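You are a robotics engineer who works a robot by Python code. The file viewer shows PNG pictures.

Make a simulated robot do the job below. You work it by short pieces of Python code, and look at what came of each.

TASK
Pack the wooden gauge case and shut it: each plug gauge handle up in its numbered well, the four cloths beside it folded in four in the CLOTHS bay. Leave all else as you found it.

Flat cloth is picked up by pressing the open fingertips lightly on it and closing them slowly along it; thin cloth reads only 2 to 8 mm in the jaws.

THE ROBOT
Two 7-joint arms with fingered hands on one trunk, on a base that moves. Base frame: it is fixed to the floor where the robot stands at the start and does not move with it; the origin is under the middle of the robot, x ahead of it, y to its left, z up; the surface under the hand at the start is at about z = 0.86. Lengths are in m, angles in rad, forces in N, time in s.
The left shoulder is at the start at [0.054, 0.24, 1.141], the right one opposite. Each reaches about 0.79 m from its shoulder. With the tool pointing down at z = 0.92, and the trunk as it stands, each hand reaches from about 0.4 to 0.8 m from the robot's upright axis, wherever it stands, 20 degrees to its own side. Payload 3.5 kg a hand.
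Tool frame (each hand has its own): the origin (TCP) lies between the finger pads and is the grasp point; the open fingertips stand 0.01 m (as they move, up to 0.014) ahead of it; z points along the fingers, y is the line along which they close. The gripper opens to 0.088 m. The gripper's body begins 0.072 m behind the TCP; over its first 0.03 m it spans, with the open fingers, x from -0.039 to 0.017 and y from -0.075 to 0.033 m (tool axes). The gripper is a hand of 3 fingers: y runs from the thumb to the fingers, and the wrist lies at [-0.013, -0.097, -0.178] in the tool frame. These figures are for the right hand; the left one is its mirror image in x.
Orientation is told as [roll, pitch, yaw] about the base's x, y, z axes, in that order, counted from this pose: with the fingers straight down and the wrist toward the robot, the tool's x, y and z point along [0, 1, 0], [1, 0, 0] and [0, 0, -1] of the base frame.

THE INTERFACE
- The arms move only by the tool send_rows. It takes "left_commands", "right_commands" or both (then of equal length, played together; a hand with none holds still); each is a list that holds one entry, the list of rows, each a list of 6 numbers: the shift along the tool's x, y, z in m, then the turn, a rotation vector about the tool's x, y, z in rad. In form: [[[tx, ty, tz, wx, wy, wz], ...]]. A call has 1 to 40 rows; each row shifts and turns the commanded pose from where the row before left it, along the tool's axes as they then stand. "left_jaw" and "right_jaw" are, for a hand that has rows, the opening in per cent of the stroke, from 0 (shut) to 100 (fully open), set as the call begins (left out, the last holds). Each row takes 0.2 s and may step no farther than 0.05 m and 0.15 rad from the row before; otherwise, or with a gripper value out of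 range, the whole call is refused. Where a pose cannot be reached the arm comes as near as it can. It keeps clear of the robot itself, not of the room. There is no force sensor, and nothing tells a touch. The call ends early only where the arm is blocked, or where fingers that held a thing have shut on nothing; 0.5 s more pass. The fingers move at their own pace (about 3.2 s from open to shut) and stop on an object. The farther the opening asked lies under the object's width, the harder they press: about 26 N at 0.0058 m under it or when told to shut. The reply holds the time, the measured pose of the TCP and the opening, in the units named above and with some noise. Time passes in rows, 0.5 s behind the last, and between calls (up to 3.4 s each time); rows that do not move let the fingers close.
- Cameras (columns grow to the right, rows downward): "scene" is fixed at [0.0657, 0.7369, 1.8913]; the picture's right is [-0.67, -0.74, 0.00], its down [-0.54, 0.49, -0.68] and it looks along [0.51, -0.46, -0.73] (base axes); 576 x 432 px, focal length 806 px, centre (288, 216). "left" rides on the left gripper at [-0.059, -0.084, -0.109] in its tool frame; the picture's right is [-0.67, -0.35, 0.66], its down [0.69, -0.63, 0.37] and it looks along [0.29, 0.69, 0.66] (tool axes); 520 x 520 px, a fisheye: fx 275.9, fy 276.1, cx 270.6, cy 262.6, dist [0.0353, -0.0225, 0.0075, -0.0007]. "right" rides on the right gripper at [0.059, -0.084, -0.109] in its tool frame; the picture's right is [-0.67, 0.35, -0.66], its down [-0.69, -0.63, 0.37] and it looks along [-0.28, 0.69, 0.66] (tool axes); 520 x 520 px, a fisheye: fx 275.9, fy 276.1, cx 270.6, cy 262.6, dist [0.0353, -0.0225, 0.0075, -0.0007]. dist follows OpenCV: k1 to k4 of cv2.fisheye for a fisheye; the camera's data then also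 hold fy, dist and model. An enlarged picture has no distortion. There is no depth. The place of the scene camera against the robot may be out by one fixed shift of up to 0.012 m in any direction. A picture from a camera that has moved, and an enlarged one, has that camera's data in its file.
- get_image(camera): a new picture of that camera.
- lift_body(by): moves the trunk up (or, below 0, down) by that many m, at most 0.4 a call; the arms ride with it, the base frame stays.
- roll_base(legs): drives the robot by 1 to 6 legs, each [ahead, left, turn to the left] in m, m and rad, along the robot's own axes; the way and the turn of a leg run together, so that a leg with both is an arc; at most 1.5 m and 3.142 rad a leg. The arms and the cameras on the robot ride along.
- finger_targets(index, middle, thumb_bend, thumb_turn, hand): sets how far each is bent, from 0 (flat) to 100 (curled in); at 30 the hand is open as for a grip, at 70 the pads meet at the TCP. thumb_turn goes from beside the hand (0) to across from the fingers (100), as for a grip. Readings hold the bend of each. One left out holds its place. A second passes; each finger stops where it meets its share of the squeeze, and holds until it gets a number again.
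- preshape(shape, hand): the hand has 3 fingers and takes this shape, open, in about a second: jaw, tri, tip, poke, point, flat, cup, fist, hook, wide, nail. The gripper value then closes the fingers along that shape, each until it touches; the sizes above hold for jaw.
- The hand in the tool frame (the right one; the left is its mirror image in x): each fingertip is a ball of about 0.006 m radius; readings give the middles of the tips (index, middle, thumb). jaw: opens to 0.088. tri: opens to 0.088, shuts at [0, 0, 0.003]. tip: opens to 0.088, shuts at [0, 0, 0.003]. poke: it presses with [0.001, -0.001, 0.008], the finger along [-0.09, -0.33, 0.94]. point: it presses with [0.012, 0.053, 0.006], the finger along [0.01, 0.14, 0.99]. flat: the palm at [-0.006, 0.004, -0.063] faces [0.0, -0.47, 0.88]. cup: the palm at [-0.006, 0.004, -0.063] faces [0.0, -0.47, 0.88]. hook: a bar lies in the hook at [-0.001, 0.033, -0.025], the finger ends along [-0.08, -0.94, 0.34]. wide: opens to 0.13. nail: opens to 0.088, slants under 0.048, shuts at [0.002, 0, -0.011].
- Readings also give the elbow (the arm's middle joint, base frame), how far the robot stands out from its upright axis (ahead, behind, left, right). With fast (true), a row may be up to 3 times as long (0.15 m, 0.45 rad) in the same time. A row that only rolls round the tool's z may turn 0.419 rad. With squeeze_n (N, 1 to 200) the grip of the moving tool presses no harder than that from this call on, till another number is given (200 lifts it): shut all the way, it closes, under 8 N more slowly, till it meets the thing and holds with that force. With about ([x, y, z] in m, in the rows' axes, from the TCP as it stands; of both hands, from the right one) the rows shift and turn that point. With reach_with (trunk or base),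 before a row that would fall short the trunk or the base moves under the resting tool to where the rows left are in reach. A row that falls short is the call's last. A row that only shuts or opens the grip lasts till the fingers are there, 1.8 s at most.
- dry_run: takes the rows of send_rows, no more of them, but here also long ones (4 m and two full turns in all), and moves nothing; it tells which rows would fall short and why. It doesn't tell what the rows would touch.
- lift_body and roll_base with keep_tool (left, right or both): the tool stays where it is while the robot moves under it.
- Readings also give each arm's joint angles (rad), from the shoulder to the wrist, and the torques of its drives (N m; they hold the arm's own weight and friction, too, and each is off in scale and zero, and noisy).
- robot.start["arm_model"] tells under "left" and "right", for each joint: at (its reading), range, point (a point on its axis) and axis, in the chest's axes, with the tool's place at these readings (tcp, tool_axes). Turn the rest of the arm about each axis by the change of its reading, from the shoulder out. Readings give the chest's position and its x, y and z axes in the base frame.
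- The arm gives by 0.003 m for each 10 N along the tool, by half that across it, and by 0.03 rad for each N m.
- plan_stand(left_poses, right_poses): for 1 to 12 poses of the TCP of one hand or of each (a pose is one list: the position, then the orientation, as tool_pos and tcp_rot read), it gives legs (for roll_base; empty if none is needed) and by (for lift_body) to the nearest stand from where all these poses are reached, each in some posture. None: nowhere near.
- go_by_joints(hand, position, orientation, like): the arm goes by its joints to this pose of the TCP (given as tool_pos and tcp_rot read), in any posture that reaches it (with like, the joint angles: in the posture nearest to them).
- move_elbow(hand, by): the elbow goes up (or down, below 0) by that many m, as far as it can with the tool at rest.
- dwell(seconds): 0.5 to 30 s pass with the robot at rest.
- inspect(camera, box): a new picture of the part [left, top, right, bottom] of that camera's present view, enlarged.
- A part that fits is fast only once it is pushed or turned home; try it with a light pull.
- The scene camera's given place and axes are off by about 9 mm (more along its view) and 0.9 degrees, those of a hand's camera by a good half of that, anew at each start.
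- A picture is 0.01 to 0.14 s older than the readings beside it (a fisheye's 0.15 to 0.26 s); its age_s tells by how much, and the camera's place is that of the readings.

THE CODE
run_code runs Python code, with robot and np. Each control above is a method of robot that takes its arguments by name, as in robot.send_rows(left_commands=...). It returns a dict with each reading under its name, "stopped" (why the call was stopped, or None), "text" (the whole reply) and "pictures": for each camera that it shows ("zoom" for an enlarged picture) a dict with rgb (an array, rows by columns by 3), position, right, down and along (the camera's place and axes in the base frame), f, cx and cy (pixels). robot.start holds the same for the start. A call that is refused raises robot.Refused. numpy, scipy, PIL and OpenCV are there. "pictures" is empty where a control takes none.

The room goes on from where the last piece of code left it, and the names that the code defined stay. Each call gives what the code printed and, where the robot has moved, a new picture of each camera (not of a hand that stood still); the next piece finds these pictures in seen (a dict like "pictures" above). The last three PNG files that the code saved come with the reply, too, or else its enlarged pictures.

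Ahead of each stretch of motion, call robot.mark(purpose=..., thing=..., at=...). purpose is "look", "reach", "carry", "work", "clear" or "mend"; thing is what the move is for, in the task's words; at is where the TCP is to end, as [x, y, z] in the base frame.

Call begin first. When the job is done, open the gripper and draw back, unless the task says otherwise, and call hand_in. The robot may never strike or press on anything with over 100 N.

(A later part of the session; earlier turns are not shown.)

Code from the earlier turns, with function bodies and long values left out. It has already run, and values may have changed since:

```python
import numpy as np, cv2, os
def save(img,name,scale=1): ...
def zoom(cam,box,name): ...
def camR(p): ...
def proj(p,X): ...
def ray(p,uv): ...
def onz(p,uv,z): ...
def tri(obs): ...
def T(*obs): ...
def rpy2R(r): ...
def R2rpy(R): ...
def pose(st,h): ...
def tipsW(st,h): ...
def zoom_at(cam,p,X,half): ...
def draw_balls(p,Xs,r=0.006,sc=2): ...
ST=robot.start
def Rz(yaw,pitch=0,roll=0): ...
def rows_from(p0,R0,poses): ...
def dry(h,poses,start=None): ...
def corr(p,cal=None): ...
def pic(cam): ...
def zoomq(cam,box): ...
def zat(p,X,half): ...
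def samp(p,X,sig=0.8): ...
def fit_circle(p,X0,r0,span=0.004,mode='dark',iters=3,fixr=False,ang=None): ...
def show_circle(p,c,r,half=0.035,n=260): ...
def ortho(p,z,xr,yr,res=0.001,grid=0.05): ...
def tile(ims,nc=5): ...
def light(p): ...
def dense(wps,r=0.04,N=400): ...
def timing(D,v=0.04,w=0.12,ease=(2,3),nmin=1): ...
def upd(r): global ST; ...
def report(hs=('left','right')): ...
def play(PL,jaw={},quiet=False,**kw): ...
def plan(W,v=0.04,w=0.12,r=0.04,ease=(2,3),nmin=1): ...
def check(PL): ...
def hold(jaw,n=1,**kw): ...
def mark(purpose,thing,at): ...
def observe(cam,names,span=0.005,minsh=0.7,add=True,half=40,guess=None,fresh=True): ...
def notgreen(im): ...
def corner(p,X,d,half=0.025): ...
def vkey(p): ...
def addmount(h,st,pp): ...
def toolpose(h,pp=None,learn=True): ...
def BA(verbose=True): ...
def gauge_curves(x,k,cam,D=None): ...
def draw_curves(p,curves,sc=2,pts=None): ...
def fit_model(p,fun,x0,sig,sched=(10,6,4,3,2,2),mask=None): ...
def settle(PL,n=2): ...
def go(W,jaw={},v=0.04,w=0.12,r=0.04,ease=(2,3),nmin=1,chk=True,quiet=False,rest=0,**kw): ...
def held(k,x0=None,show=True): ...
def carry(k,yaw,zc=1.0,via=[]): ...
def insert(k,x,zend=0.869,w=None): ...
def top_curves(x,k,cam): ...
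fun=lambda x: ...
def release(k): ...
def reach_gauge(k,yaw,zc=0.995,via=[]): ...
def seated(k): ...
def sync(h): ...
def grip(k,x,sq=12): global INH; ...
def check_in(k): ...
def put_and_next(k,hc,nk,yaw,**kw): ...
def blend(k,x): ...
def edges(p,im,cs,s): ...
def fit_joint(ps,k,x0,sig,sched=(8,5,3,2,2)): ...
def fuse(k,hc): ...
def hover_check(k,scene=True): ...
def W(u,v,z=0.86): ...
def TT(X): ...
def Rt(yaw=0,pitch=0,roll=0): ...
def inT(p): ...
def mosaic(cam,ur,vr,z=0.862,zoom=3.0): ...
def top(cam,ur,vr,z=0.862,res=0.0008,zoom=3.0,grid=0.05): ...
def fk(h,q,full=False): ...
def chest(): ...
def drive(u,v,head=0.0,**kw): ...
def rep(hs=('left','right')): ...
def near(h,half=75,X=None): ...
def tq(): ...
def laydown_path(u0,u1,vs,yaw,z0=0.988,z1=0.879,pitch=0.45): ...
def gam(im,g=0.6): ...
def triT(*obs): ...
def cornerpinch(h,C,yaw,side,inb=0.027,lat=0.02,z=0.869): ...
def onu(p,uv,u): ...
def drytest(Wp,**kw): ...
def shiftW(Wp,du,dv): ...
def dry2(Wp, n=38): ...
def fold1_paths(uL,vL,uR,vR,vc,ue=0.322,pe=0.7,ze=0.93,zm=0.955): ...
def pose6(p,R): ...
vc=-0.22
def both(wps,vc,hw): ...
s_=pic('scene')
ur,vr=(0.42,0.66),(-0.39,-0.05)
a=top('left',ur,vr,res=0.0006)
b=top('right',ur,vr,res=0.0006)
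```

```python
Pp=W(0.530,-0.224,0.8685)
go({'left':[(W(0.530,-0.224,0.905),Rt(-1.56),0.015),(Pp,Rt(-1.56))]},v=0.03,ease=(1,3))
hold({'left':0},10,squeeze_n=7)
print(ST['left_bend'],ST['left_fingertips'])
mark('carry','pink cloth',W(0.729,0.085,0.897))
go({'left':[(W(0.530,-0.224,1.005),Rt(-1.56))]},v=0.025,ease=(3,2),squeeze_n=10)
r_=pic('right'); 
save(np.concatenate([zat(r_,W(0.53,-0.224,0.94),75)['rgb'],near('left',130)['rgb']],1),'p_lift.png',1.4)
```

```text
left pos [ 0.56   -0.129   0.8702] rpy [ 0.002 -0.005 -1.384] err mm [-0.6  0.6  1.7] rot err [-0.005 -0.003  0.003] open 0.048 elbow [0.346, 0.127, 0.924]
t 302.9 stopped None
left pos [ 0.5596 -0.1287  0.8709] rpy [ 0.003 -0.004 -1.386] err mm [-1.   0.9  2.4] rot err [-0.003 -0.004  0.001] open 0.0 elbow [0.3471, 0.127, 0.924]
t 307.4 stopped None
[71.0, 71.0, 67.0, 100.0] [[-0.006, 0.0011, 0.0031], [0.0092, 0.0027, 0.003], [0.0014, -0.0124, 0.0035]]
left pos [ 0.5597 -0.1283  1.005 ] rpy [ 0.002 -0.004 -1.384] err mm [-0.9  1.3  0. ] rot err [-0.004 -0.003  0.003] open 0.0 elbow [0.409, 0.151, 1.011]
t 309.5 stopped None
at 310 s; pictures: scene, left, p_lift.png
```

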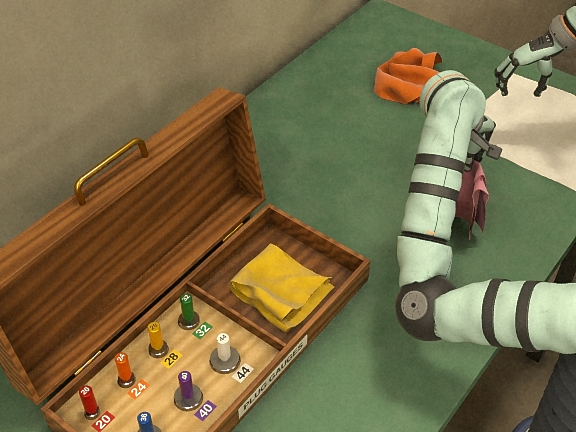

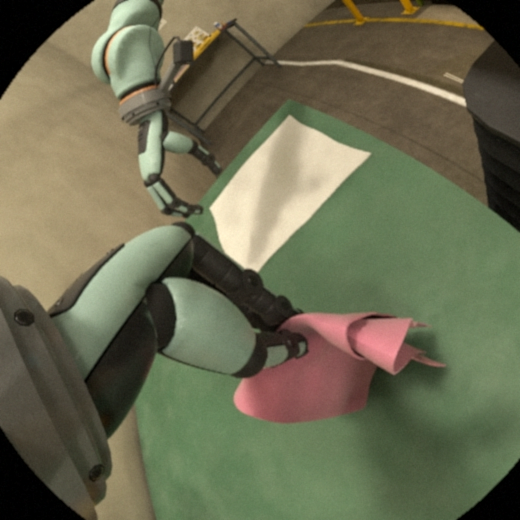

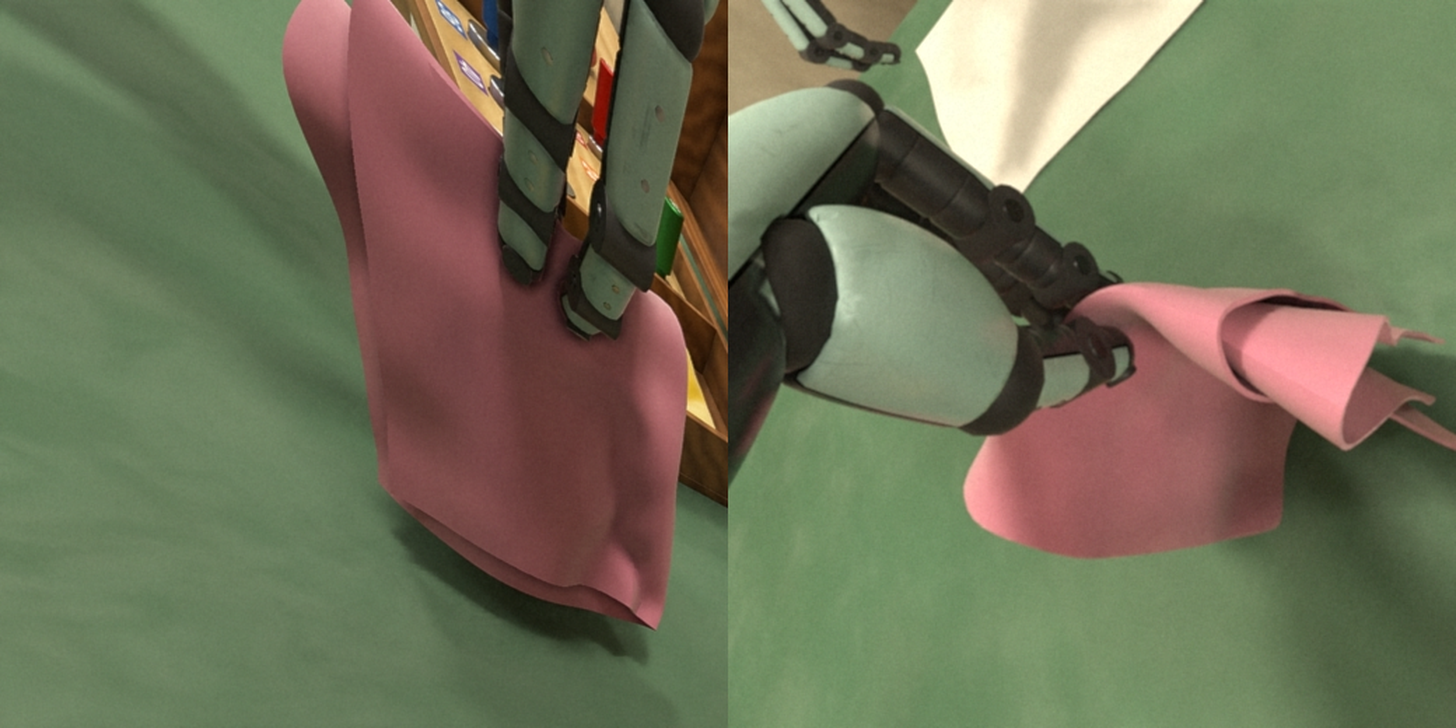

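```python
vb=0.098
go({'left':[(W(0.505,-0.03,1.008),Rt(-0.5),0.08),(W(0.53,vb,1.0),Rt(0),0.03),(W(0.585,vb,0.992),Rt(0,0.05))]},v=0.035,w=0.14,ease=(2,1))
l_=pic('left'); s_=pic('scene')
zl=zat(l_,W(0.69,0.09,0.885),110); zs=zat(s_,W(0.66,0.09,0.9),60)
save(tile([zs['rgb'],zl['rgb']],2),'p_wall.png',1.5)
```

```text
left pos [0.5598 0.198  0.9912] rpy [0.    0.054 0.171] err mm [ 0.3  1.  -0.8] rot err [-0.001  0.004 -0.002] open 0.0 elbow [0.247, 0.318, 1.042]
t 315.7 stopped None
at 316 s; pictures: scene, left, p_wall.png
```

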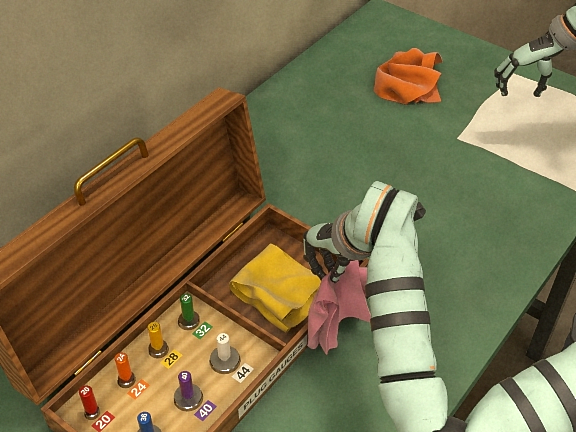

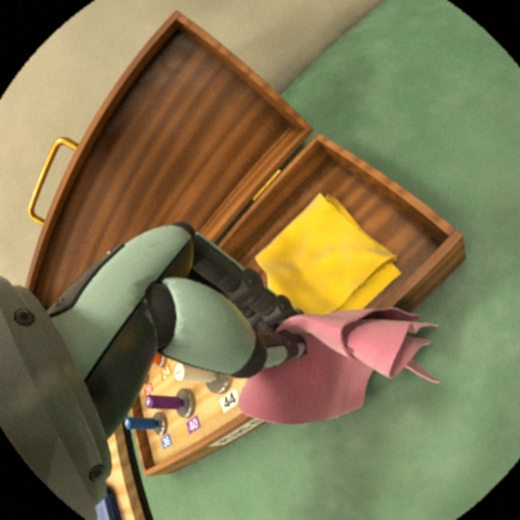

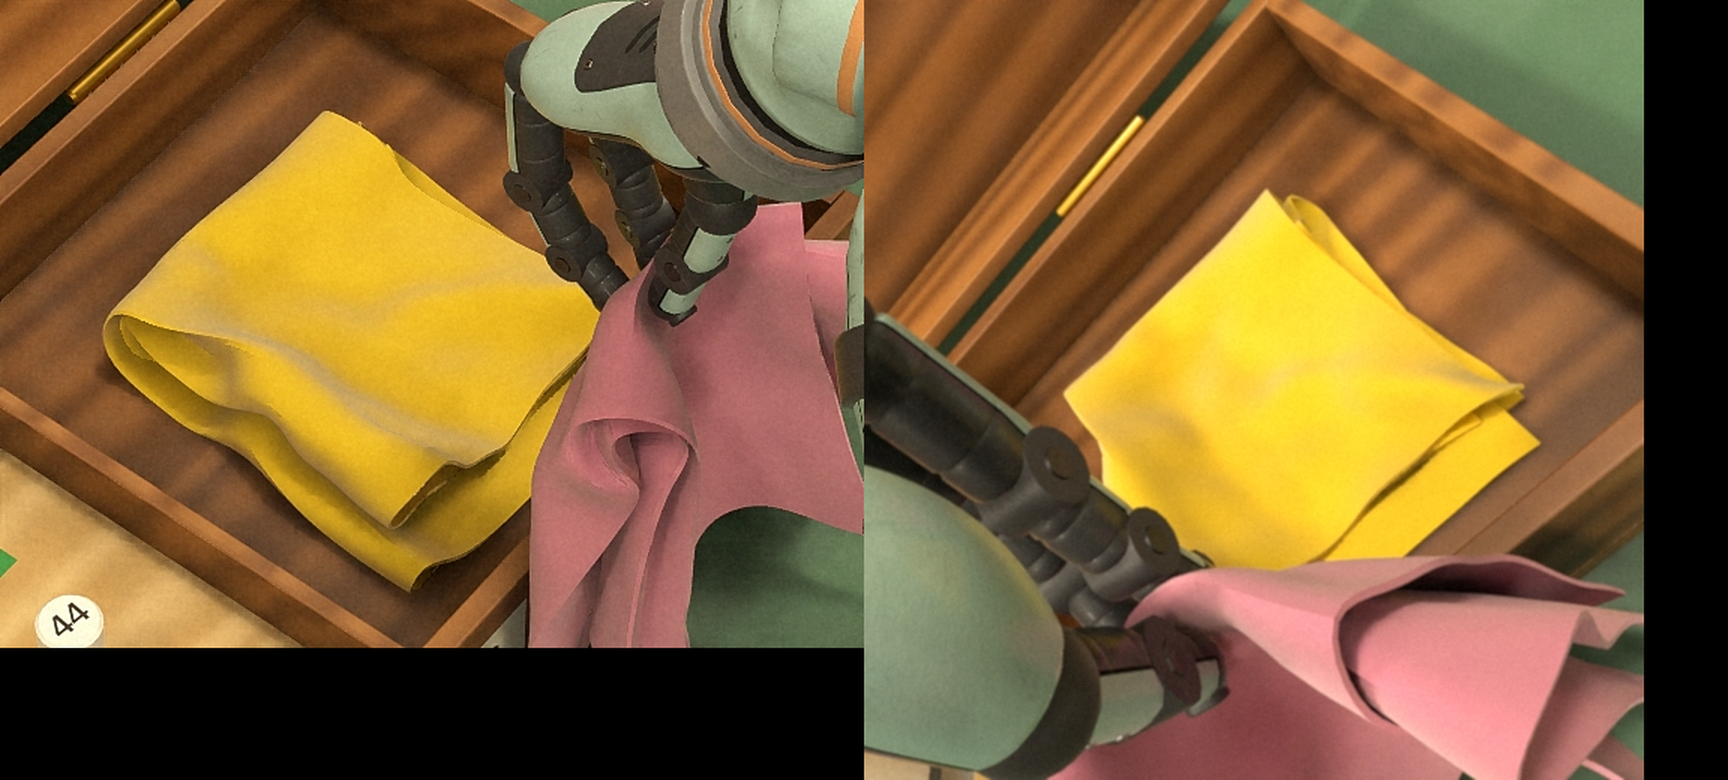

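```python
print(triT((zs,(326,111),1.5),(zl,(404,189),1.5)))
print(triT((zs,(112,317),1.5),(zl,(201,392),1.5)))
```

```text
(array([0.745, 0.032, 0.883]), array([0., 0.]))
(array([0.74 , 0.139, 0.892]), array([0.7, 0.7]))
at 316 s; pictures: none, as the robot has not moved
```

```python
go({'left':[(W(0.64,vb,0.969),Rt(0,0.3),0.03),(W(0.69,vb,0.937),Rt(0,0.44),0.02),(W(0.717,vb,0.916),Rt(0,0.42),0.01),(W(0.734,vb,0.900),Rt(0,0.35))]},v=0.02,ease=(1,3),rest=1)
rep(('left',))
s_=pic('scene'); r_=pic('right')
save(tile([zat(s_,W(0.68,0.09,0.89),60)['rgb'],zat(r_,W(0.68,0.09,0.90),50)['rgb'],near('left',200)['rgb']],3),'p_in.png',1.05)
```

```text
left pos [0.7057 0.2235 0.8996] rpy [0.003 0.347 0.171] err mm [-0.6  0.9 -0.4] rot err [ 0.003 -0.002 -0.003] open 0.0 elbow [0.387, 0.225, 1.055]
t 321.0 stopped None
left T [0.7336 0.099  0.8996] cmd [0.734 0.098 0.9  ] rpy [ 0.003  0.347 -0.002] open 0.0 elbowT [0.42 0.16 1.06] q [1.133, 0.719, -0.452, 0.998, 1.433, -1.822, 0.801]
at 321 s; pictures: scene, left, p_in.png
```

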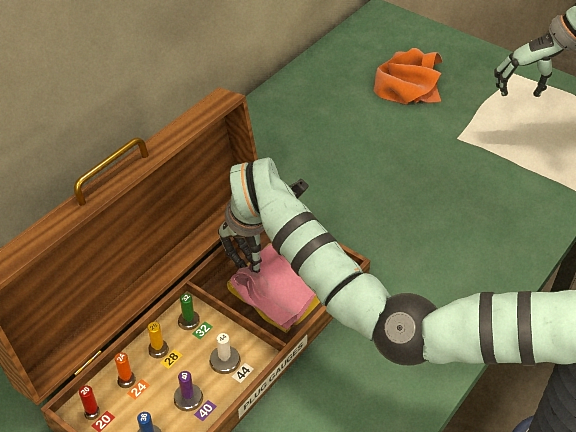

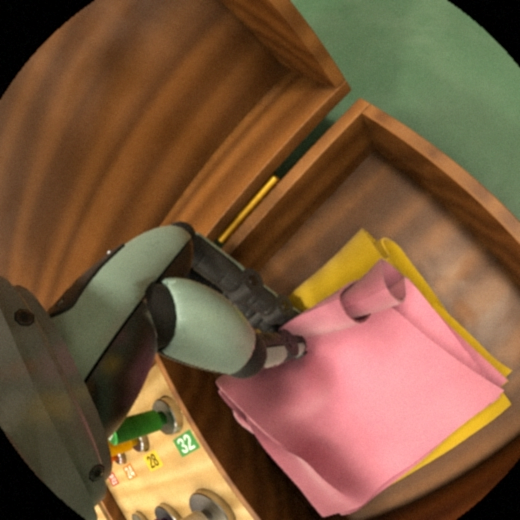

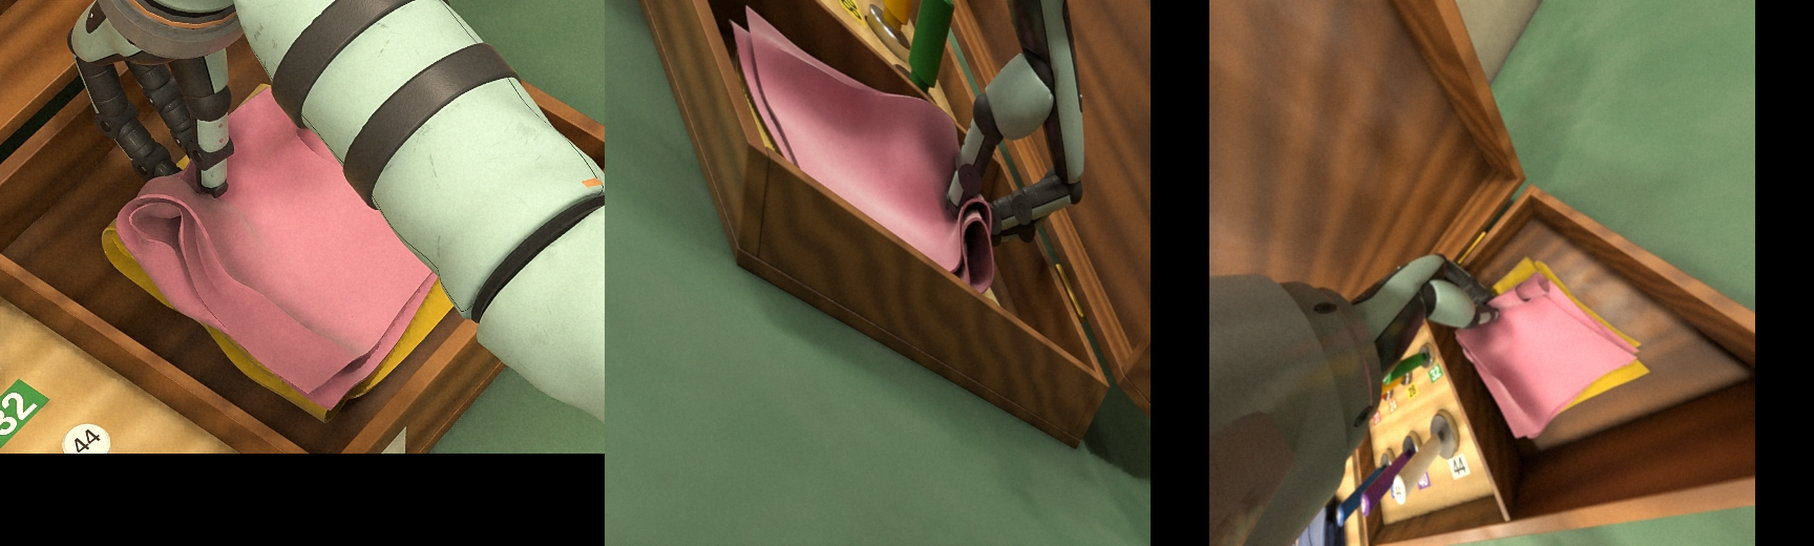

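```python
mark('clear','pink cloth',W(0.62,0.03,1.0))
hold({'left':30},4)
go({'left':[(W(0.742,vb,0.914),Rt(0,0.32),0.008),(W(0.749,vb,0.94),Rt(0,0.2),0.015),(W(0.70,0.07,0.985),Rt(0,0.1),0.03),(W(0.60,-0.02,0.99),Rt(-0.1,0.05))]},v=0.03,ease=(3,3),rest=1)
s_=pic('scene'); r_=pic('right'); l_=pic('left')
zs=zat(s_,W(0.68,0.09,0.89),55); zr=zat(r_,W(0.68,0.09,0.90),45); zl=zat(l_,W(0.68,0.09,0.90),90)
save(tile([zs['rgb'],zr['rgb'],zl['rgb']],3),'p_in.png',1.05)
```

```text
left pos [0.7024 0.2234 0.8994] rpy [0.003 0.344 0.175] err mm [-3.9  0.8 -0.6] rot err [ 0.004 -0.005  0.001] open 0.0271 elbow [0.385, 0.226, 1.053]
t 323.1 stopped None
left pos [0.5939 0.0841 0.9898] rpy [-0.002  0.045  0.07 ] err mm [-0.6  0.8 -0.2] rot err [-0.002 -0.005 -0.003] open 0.0283 elbow [0.326, 0.278, 1.044]
t 325.9 stopped None
at 326 s; pictures: scene, left, p_in.png
```

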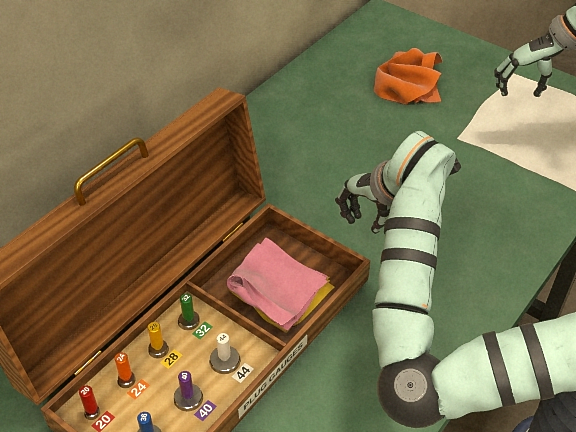

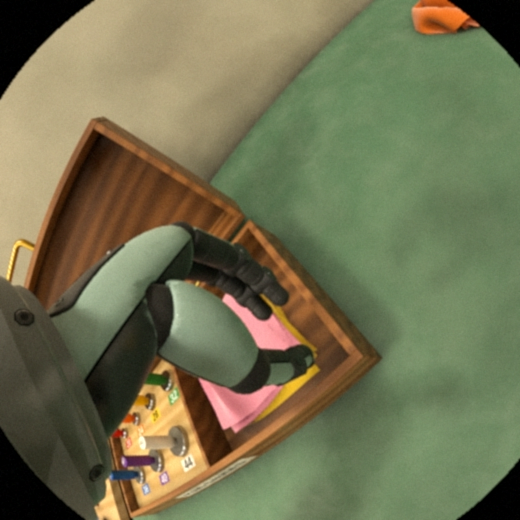

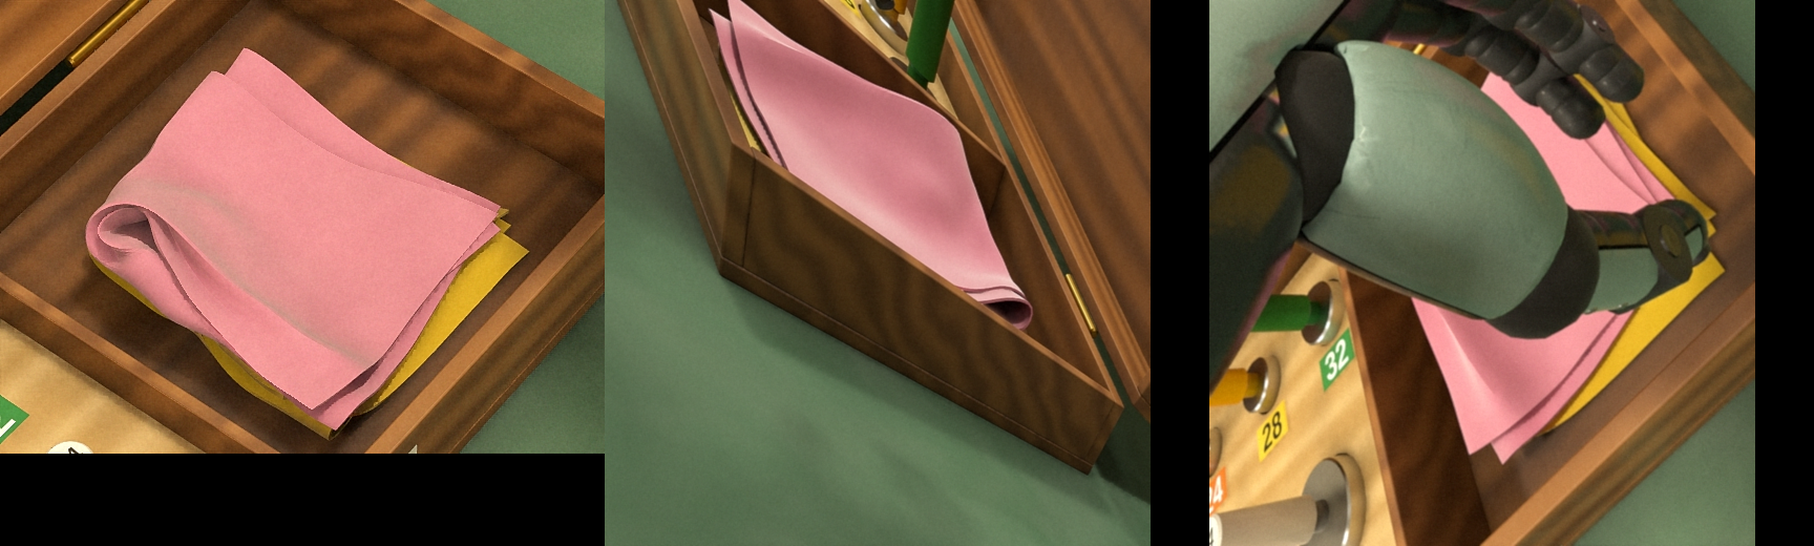

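```python
a=top('right',(0.34,0.70),(-0.73,-0.38)); b=top('scene',(0.34,0.70),(-0.73,-0.38)); c=top('scene',(0.56,0.82),(-0.04,0.22),z=0.89,res=0.0006)
save(tile([a,b,c],3),'w_top.png',1.45)
x,y,hd=ST['robot x, y, heading']; B=TT([x,y,0])[:2]; print(B)
def fold1_paths(uL,vL,uR,vR,vc,ue=0.324,pe=0.75,ze=0.928,zm=0.958):
    hw=(vL-vR)/2
    o={}
    for h,(u,v,s) in {'left':(uL,vL,1),'right':(uR,vR,-1)}.items():
        o[h]=[(W(u,v,0.95),Rt(0)),(W(u,v,0.8685),Rt(0)),(W(u,v+0.01,1.0),Rt(0,0.1)),(W(0.42,vc+s*hw,0.998),Rt(0,0.48)),(W(ue+0.008,vc+s*hw,zm),Rt(0,pe)),(W(ue,vc+s*hw,ze),Rt(0,pe)),(W(0.44,vc+s*hw,0.908),Rt(0,0.55)),(W(0.575,vc+s*hw,0.879),Rt(0,0.38))]
    return o
for ub,vb_ in [(0.09,-0.36),(0.09,-0.40),(0.08,-0.45),(0.07,-0.52)]:
    du,dv=ub-B[0],vb_-B[1]
    for vc_ in (vb_,vb_-0.04):
        print(ub,vb_,vc_,'white'); dry2(shiftW(fold1_paths(0.508,-0.447,0.514,-0.655,vc_),du,dv))
    print('bay'); dry2(shiftW({'left':[(W(0.53,0.08,1.0),Rt(0)),(W(0.64,0.08,0.97),Rt(0,0.3)),(W(0.73,0.08,0.91),Rt(0,0.35))]},du,dv),n=12)
```

```text
[ 0.09372145 -0.21468602]
0.09 -0.36 -0.36 white
per 4 | every row is in reach
0.09 -0.36 -0.39999999999999997 white
per 4 | right hand would fall short: row 21, 22, 23, 24 (row 21: joint 4, 5, 6 at its end (1 is at the shoulder); short by 0.009 m and 0.0 rad; another posture of the arm reaches the last pose; with reach_with the robot looks for a place from which the rows are in reach)
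bay
per 4 | every row is in reach
0.09 -0.4 -0.4 white
per 4 | right hand would fall short: row 7, 8 (row 7: joint 5 at its end (1 is at the shoulder); short by 0.005 m and 0.0 rad; another posture of the arm reaches the last pose; with reach_with the robot looks for a place from which the rows are in reach)
0.09 -0.4 -0.44 white
per 4 | right hand would fall short: row 7, 8, 21, 22, 23, 24 (row 7: joint 5 at its end (1 is at the shoulder); short by 0.005 m and 0.0 rad; another posture of the arm reaches the last pose; with reach_with the robot looks for a place from which the rows are in reach)
bay
per 4 | left hand would fall short: row 12 (row 12: the arm is stretched; short by 0.007 m and 0.0 rad; the last pose is in reach with the trunk moved by -0.15 m; with reach_with the robot looks for a place from which the rows are in reach)
0.08 -0.45 -0.45 white
per 4 | right hand would fall short: row 7, 8 (row 7: joint 5 at its end (1 is at the shoulder); short by 0.003 m and 0.0 rad; another posture of the arm reaches the last pose; with reach_with the robot looks for a place from which the rows are in reach)
0.08 -0.45 -0.49 white
per 4 | right hand would fall short: row 7, 8 (row 7: joint 5 at its end (1 is at the shoulder); short by 0.003 m and 0.0 rad; another posture of the arm reaches the last pose; with reach_with the robot looks for a place from which the rows are in reach)
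bay
per 4 | left hand would fall short: row 11, 12 (row 11: the arm is stretched; short by 0.019 m and 0.0 rad; the last pose is in reach with the trunk moved by -0.15 m; with reach_with the robot looks for a place from which the rows are in reach)
0.07 -0.52 -0.52 white
per 4 | every row is in reach
0.07 -0.52 -0.56 white
per 4 | every row is in reach
bay
per 4 | left hand would fall short: row 9, 10, 11, 12 (row 9: the arm is stretched; short by 0.029 m and 0.017 rad; no clear posture reaches the last pose from here; it does with the base 0.071 m ahead and 0.071 to the left and the trunk moved by -0.15; with reach_with the robot looks for a place from which the rows are in reach)
at 326 s; pictures: scene, w_top.png
```

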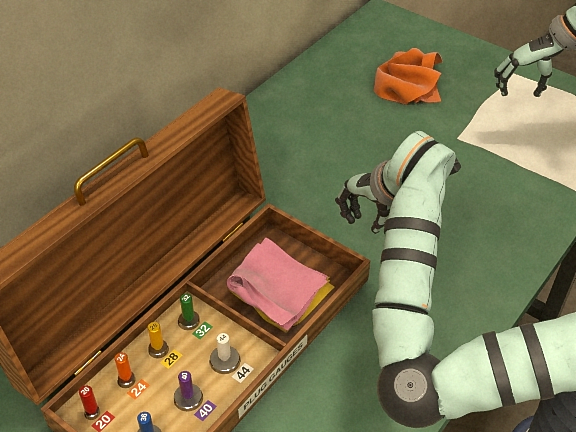

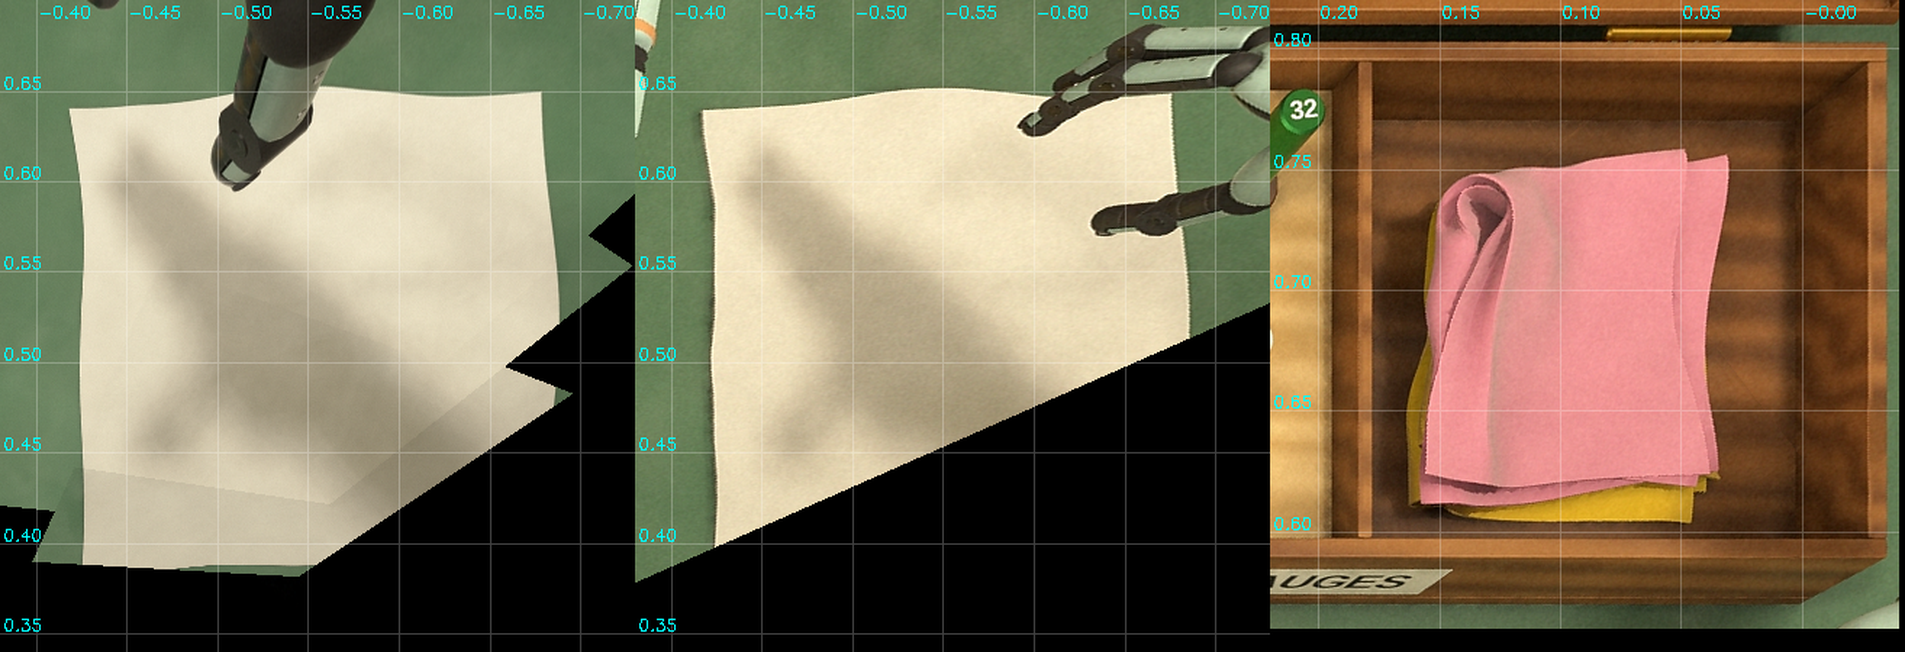

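```python
mark('reach','white cloth',W(0.513,-0.449,0.8685))
drive(0.088,-0.355)
WP={'left':[(W(0.53,-0.42,0.955),Rt(0.0),0.05),(W(0.513,-0.449,0.893),Rt(0.03,0.005))],
    'right':[(W(0.522,-0.655,0.94),Rt(0.15),0.03),(W(0.518,-0.660,0.893),Rt(0.03,0.01))]}
go(WP,jaw={'left':54,'right':54},v=0.04,ease=(2,3),rest=1)
rep()
ur,vr=(0.34,0.70),(-0.73,-0.38)
a=top('left',ur,vr); b=top('right',ur,vr)
save(tile([a,b],2),'w_top.png',1.6)
```

```text
base [ 0.0896 -0.3554  0.    ] -0.0046 None 327.8
left pos [ 0.5822 -0.3545  0.8926] rpy [0.003 0.007 0.204] err mm [-0.3 -0.3 -0.4] rot err [0.003 0.003 0.001] open 0.0458 elbow [0.455, -0.079, 1.026]
right pos [ 0.6235 -0.5607  0.893 ] rpy [0.002 0.014 0.204] err mm [-0.2  0.5  0. ] rot err [0.001 0.004 0.001] open 0.0468 elbow [0.421, -0.799, 1.24]
t 330.6 stopped None
left T [ 0.5127 -0.4492  0.8926] cmd [ 0.513 -0.449  0.893] rpy [0.003 0.007 0.031] open 0.0458 elbowT [ 0.43 -0.16  1.03] q [1.286, 0.19, -1.166, 1.787, 1.377, -2.358, 2.485]
right T [ 0.5179 -0.6595  0.893 ] cmd [ 0.518 -0.66   0.893] rpy [0.002 0.014 0.031] open 0.0468 elbowT [ 0.28 -0.86  1.24] q [1.812, 1.613, -2.126, 2.332, -2.754, 0.894, -1.838]
at 331 s; pictures: scene, right, left, w_top.png
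```

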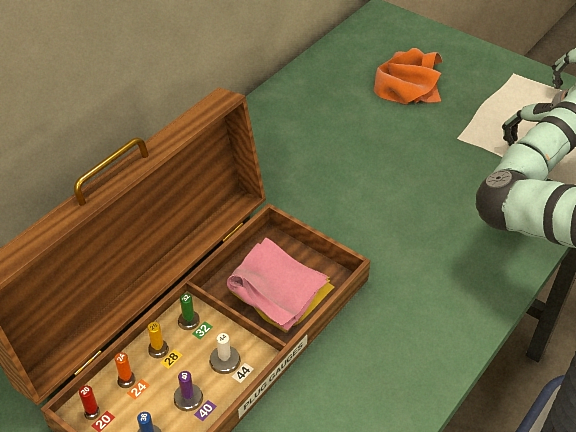

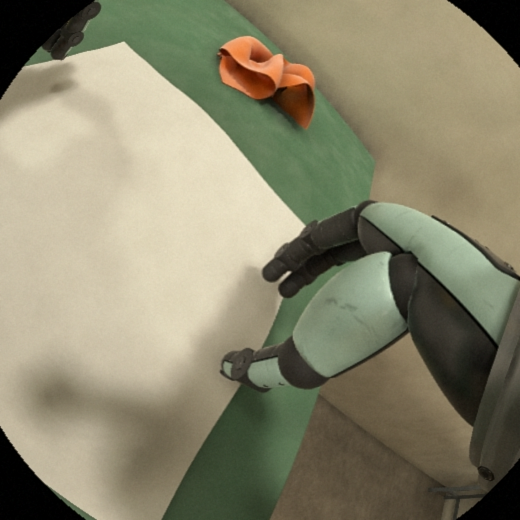

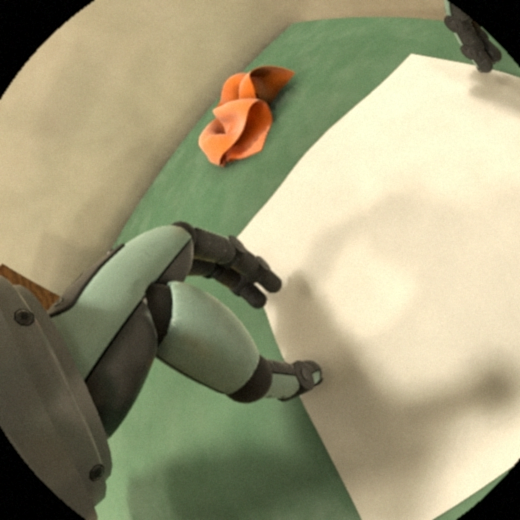

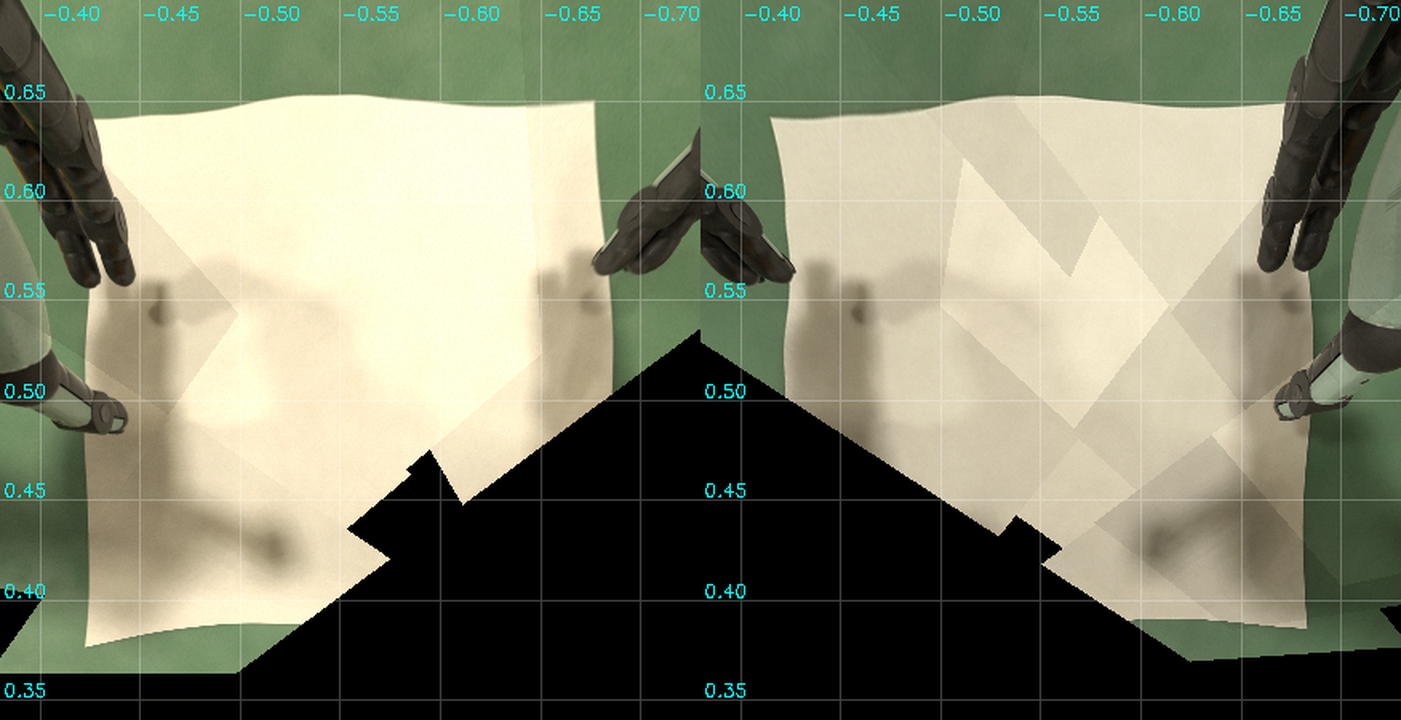

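```python
go({'left':[(W(0.513,-0.449,0.8685),Rt(0.03,0.005))],'right':[(W(0.518,-0.660,0.868),Rt(0.03,0.01))]},v=0.015,ease=(1,2))
hold({'left':0,'right':0},10,squeeze_n=7)
for h in ('left','right'): print(ST[h+'_bend'],ST[h+'_fingertips'])
save(tile([near('left',80)['rgb'],near('right',80)['rgb']],2),'w_z.png',1.4)
```

```text
left pos [ 0.5818 -0.3546  0.8701] rpy [0.002 0.003 0.203] err mm [-0.7 -0.4  1.6] rot err [ 0.002 -0.002  0.   ] open 0.0461 elbow [0.45, -0.078, 1.0149]
right pos [ 0.6242 -0.5602  0.8705] rpy [0.    0.007 0.206] err mm [0.5 1.  2.5] rot err [ 0.001 -0.003  0.003] open 0.047 elbow [0.43, -0.797, 1.225]
t 331.8 stopped None
left pos [ 0.5818 -0.355   0.872 ] rpy [0.    0.007 0.204] err mm [-0.7 -0.8  3.5] rot err [-0.     0.002  0.001] open 0.0 elbow [0.45, -0.078, 1.0149]
right pos [ 0.6236 -0.5599  0.8717] rpy [0.002 0.011 0.206] err mm [-0.1  1.3  3.7] rot err [0.002 0.001 0.003] open 0.0 elbow [0.43, -0.797, 1.225]
t 336.1 stopped None
[70.0, 71.0, 70.0, 100.0] [[-0.0045, 0.0032, 0.0036], [0.0094, 0.0014, 0.0034], [-0.0014, -0.0103, 0.003]]
[70.0, 71.0, 70.0, 100.0] [[0.006, 0.0031, 0.0029], [-0.0106, 0.0035, 0.0035], [-0.0002, -0.0091, 0.0028]]
at 336 s; pictures: scene, right, left, w_z.png
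```

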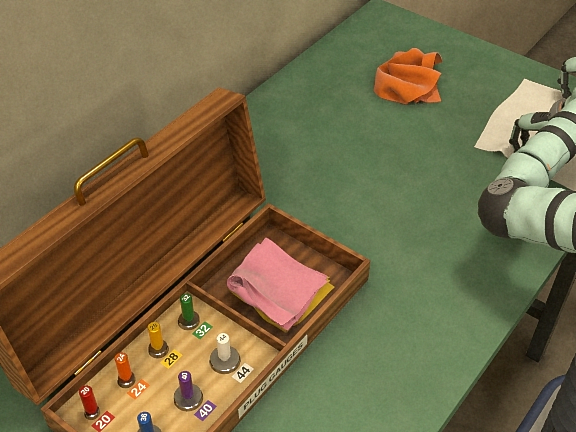

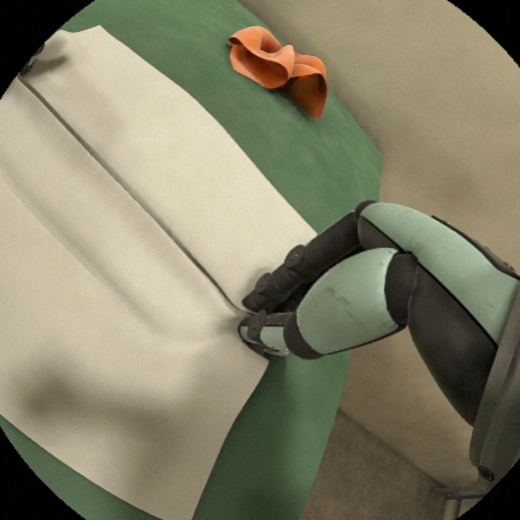

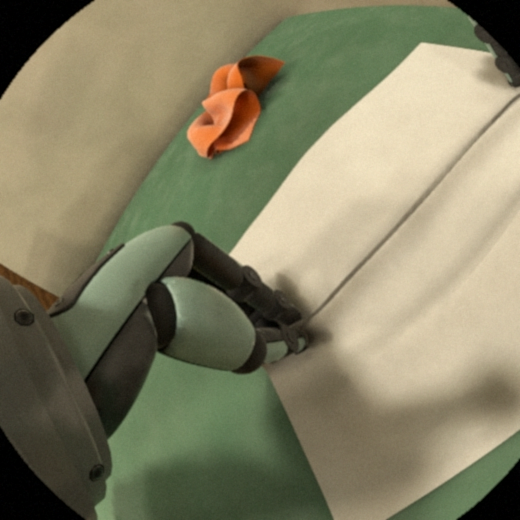

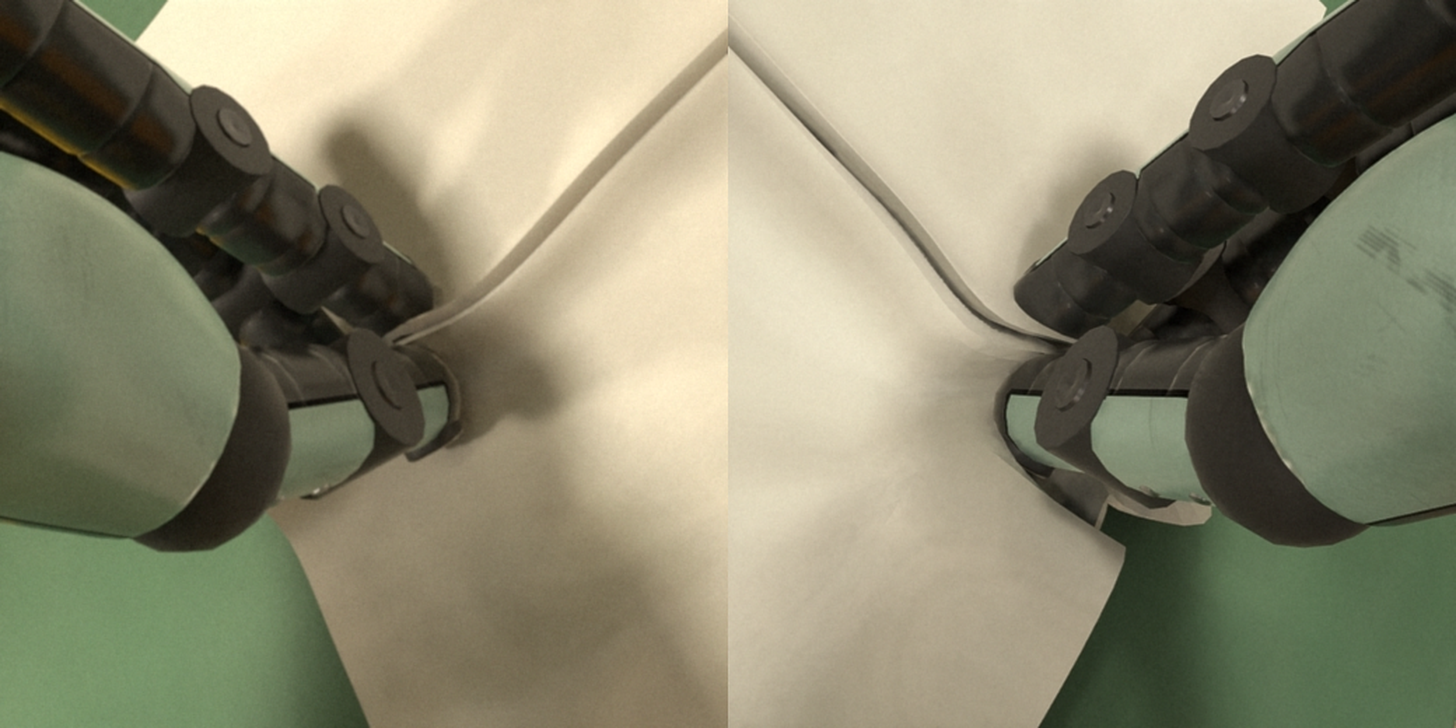

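```python
def gap(h):
    f=ST[h+'_fingertips']; return round((f[0][1]+f[1][1])/2-f[2][1],4)
vc=-0.355
mark('work','white cloth',W(0.575,vc+0.105,0.879))
go({'left':[(W(0.513,-0.449,0.95),Rt(0.02,0.03),0.03),(W(0.505,-0.425,1.0),Rt(0,0.15))],'right':[(W(0.517,-0.660,0.95),Rt(0.02,0.03),0.03),(W(0.506,-0.636,1.0),Rt(0,0.15))]},v=0.025,ease=(3,1),squeeze_n=9)
print(gap('left'),gap('right'))
save(tile([near('left',200)['rgb'],near('right',200)['rgb']],2),'w_lift.png',1.3)
```

```text
left pos [ 0.5704 -0.3316  0.9998] rpy [-0.004  0.15   0.173] err mm [-0.1  0.4 -0.2] rot err [-0.004 -0.001  0.001] open 0.0 elbow [0.481, -0.048, 1.135]
right pos [ 0.6078 -0.5383  0.9998] rpy [-0.004  0.147  0.173] err mm [ 0.1  1.3 -0.2] rot err [-0.003 -0.004  0.001] open 0.0 elbow [0.399, -0.8, 1.271]
t 338.7 stopped None
0.0089 0.0095
at 339 s; pictures: scene, right, left, w_lift.png
```

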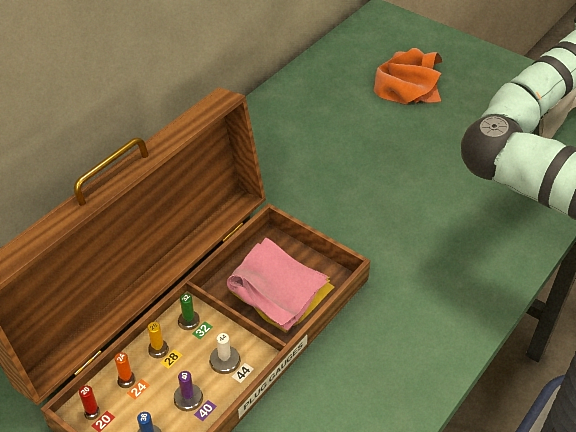

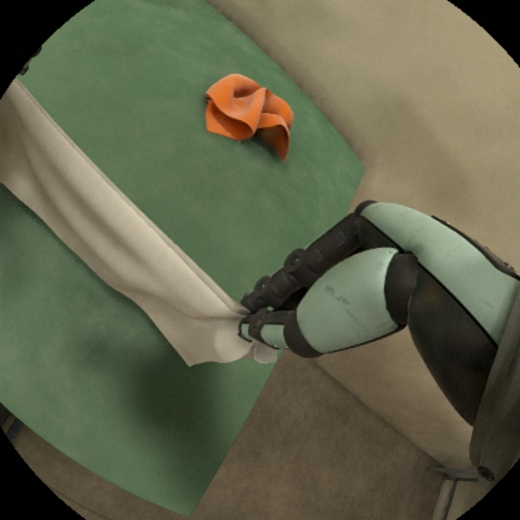

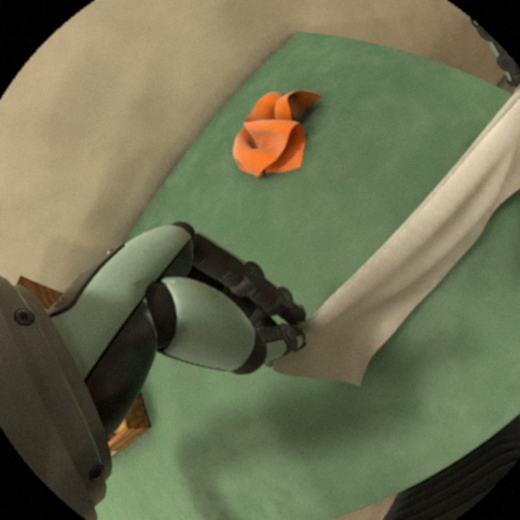

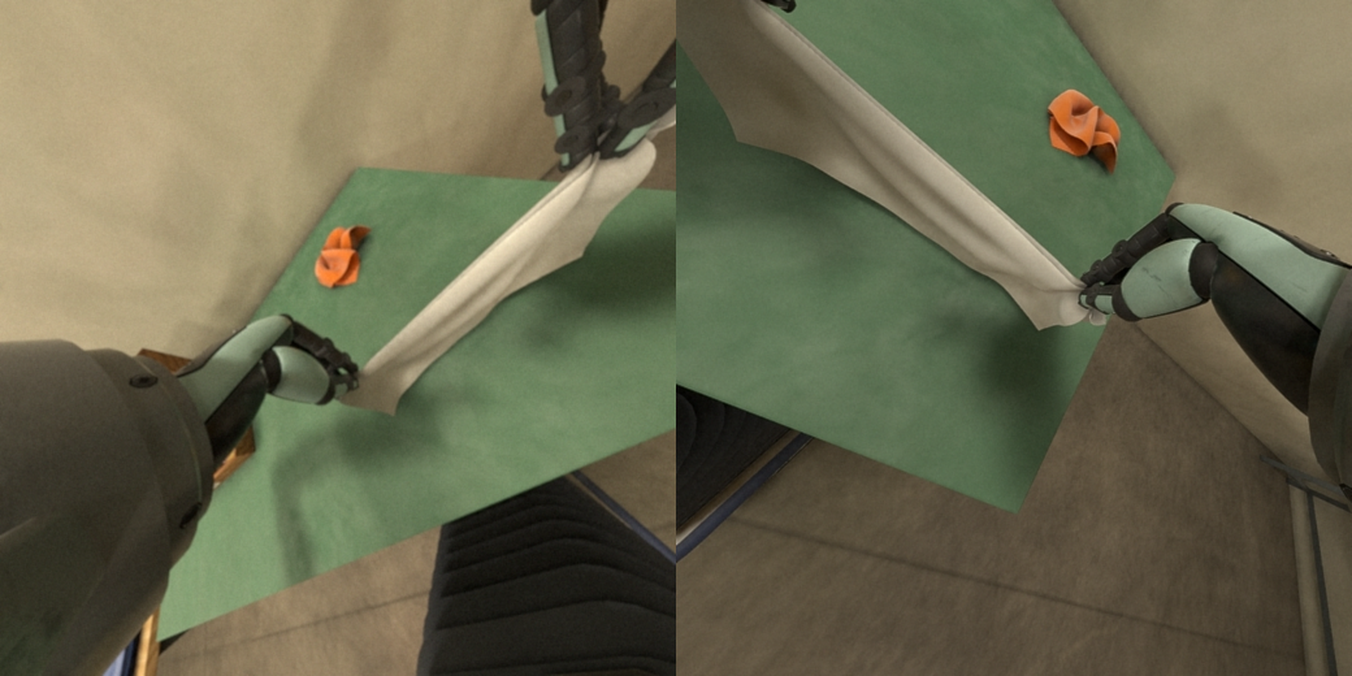

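```python
PL1=plan(both([(0.43,1.0,0.46,0.06),(0.333,0.958,0.75,0.02),(0.324,0.928,0.75)],vc,0.106),v=0.035,ease=(1,3))
ok=check(PL1); print(ok)
if ok:
    play(settle(PL1,1))
    print(gap('left'),gap('right'))
    e1=tile([near('left',200)['rgb'],near('right',200)['rgb']],2)
    go(both([(0.37,0.925,0.68,0.03),(0.44,0.908,0.55,0.04),(0.52,0.888,0.45,0.03),(0.575,0.8795,0.38)],vc,0.1062),v=0.025,ease=(2,3),rest=1)
    rep()
    ur,vr=(0.40,0.64),(vc-0.17,vc+0.17)
    a=top('left',ur,vr,res=0.0006); b=top('right',ur,vr,res=0.0006)
    save(e1,'w_edge.png'); save(tile([a,b],2),'w_top.png',1.6)
```

```text
True
left pos [ 0.3613 -0.1881  0.9281] rpy [0.003 0.75  0.176] err mm [-0.7  1.6  0.1] rot err [0.002 0.    0.001] open 0.0 elbow [0.39, 0.115, 1.077]
right pos [ 0.3979 -0.3962  0.9285] rpy [-0.004  0.747  0.166] err mm [-0.5  2.3  0.5] rot err [-0.002 -0.003 -0.004] open 0.0 elbow [0.536, -0.639, 1.258]
t 342.6 stopped None
0.0089 0.0095
left pos [ 0.6089 -0.1456  0.8792] rpy [-0.002  0.384  0.173] err mm [-0.3  0.8 -0.3] rot err [-0.003  0.004  0.001] open 0.0 elbow [0.394, 0.069, 1.008]
right pos [ 0.6451 -0.3534  0.8795] rpy [0.005 0.386 0.171] err mm [-0.6  2.2  0. ] rot err [ 0.004  0.007 -0.003] open 0.0 elbow [0.553, -0.611, 1.2269]
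t 345.9 stopped None
left T [ 0.5748 -0.248   0.8792] cmd [ 0.575  -0.2488  0.8795] rpy [-0.002  0.384  0.   ] open 0.0 elbowT [0.4  0.   1.01] q [1.016, 0.644, -0.754, 1.803, 1.635, -2.183, 1.813]
right T [ 0.5748 -0.4589  0.8795] cmd [ 0.575  -0.4612  0.8795] rpy [ 0.005  0.386 -0.002] open 0.0 elbowT [ 0.44 -0.7   1.23] q [1.85, 0.845, -1.883, 1.806, -2.016, 1.122, -2.039]
at 346 s; pictures: scene, right, left, w_edge.png, w_top.png
```

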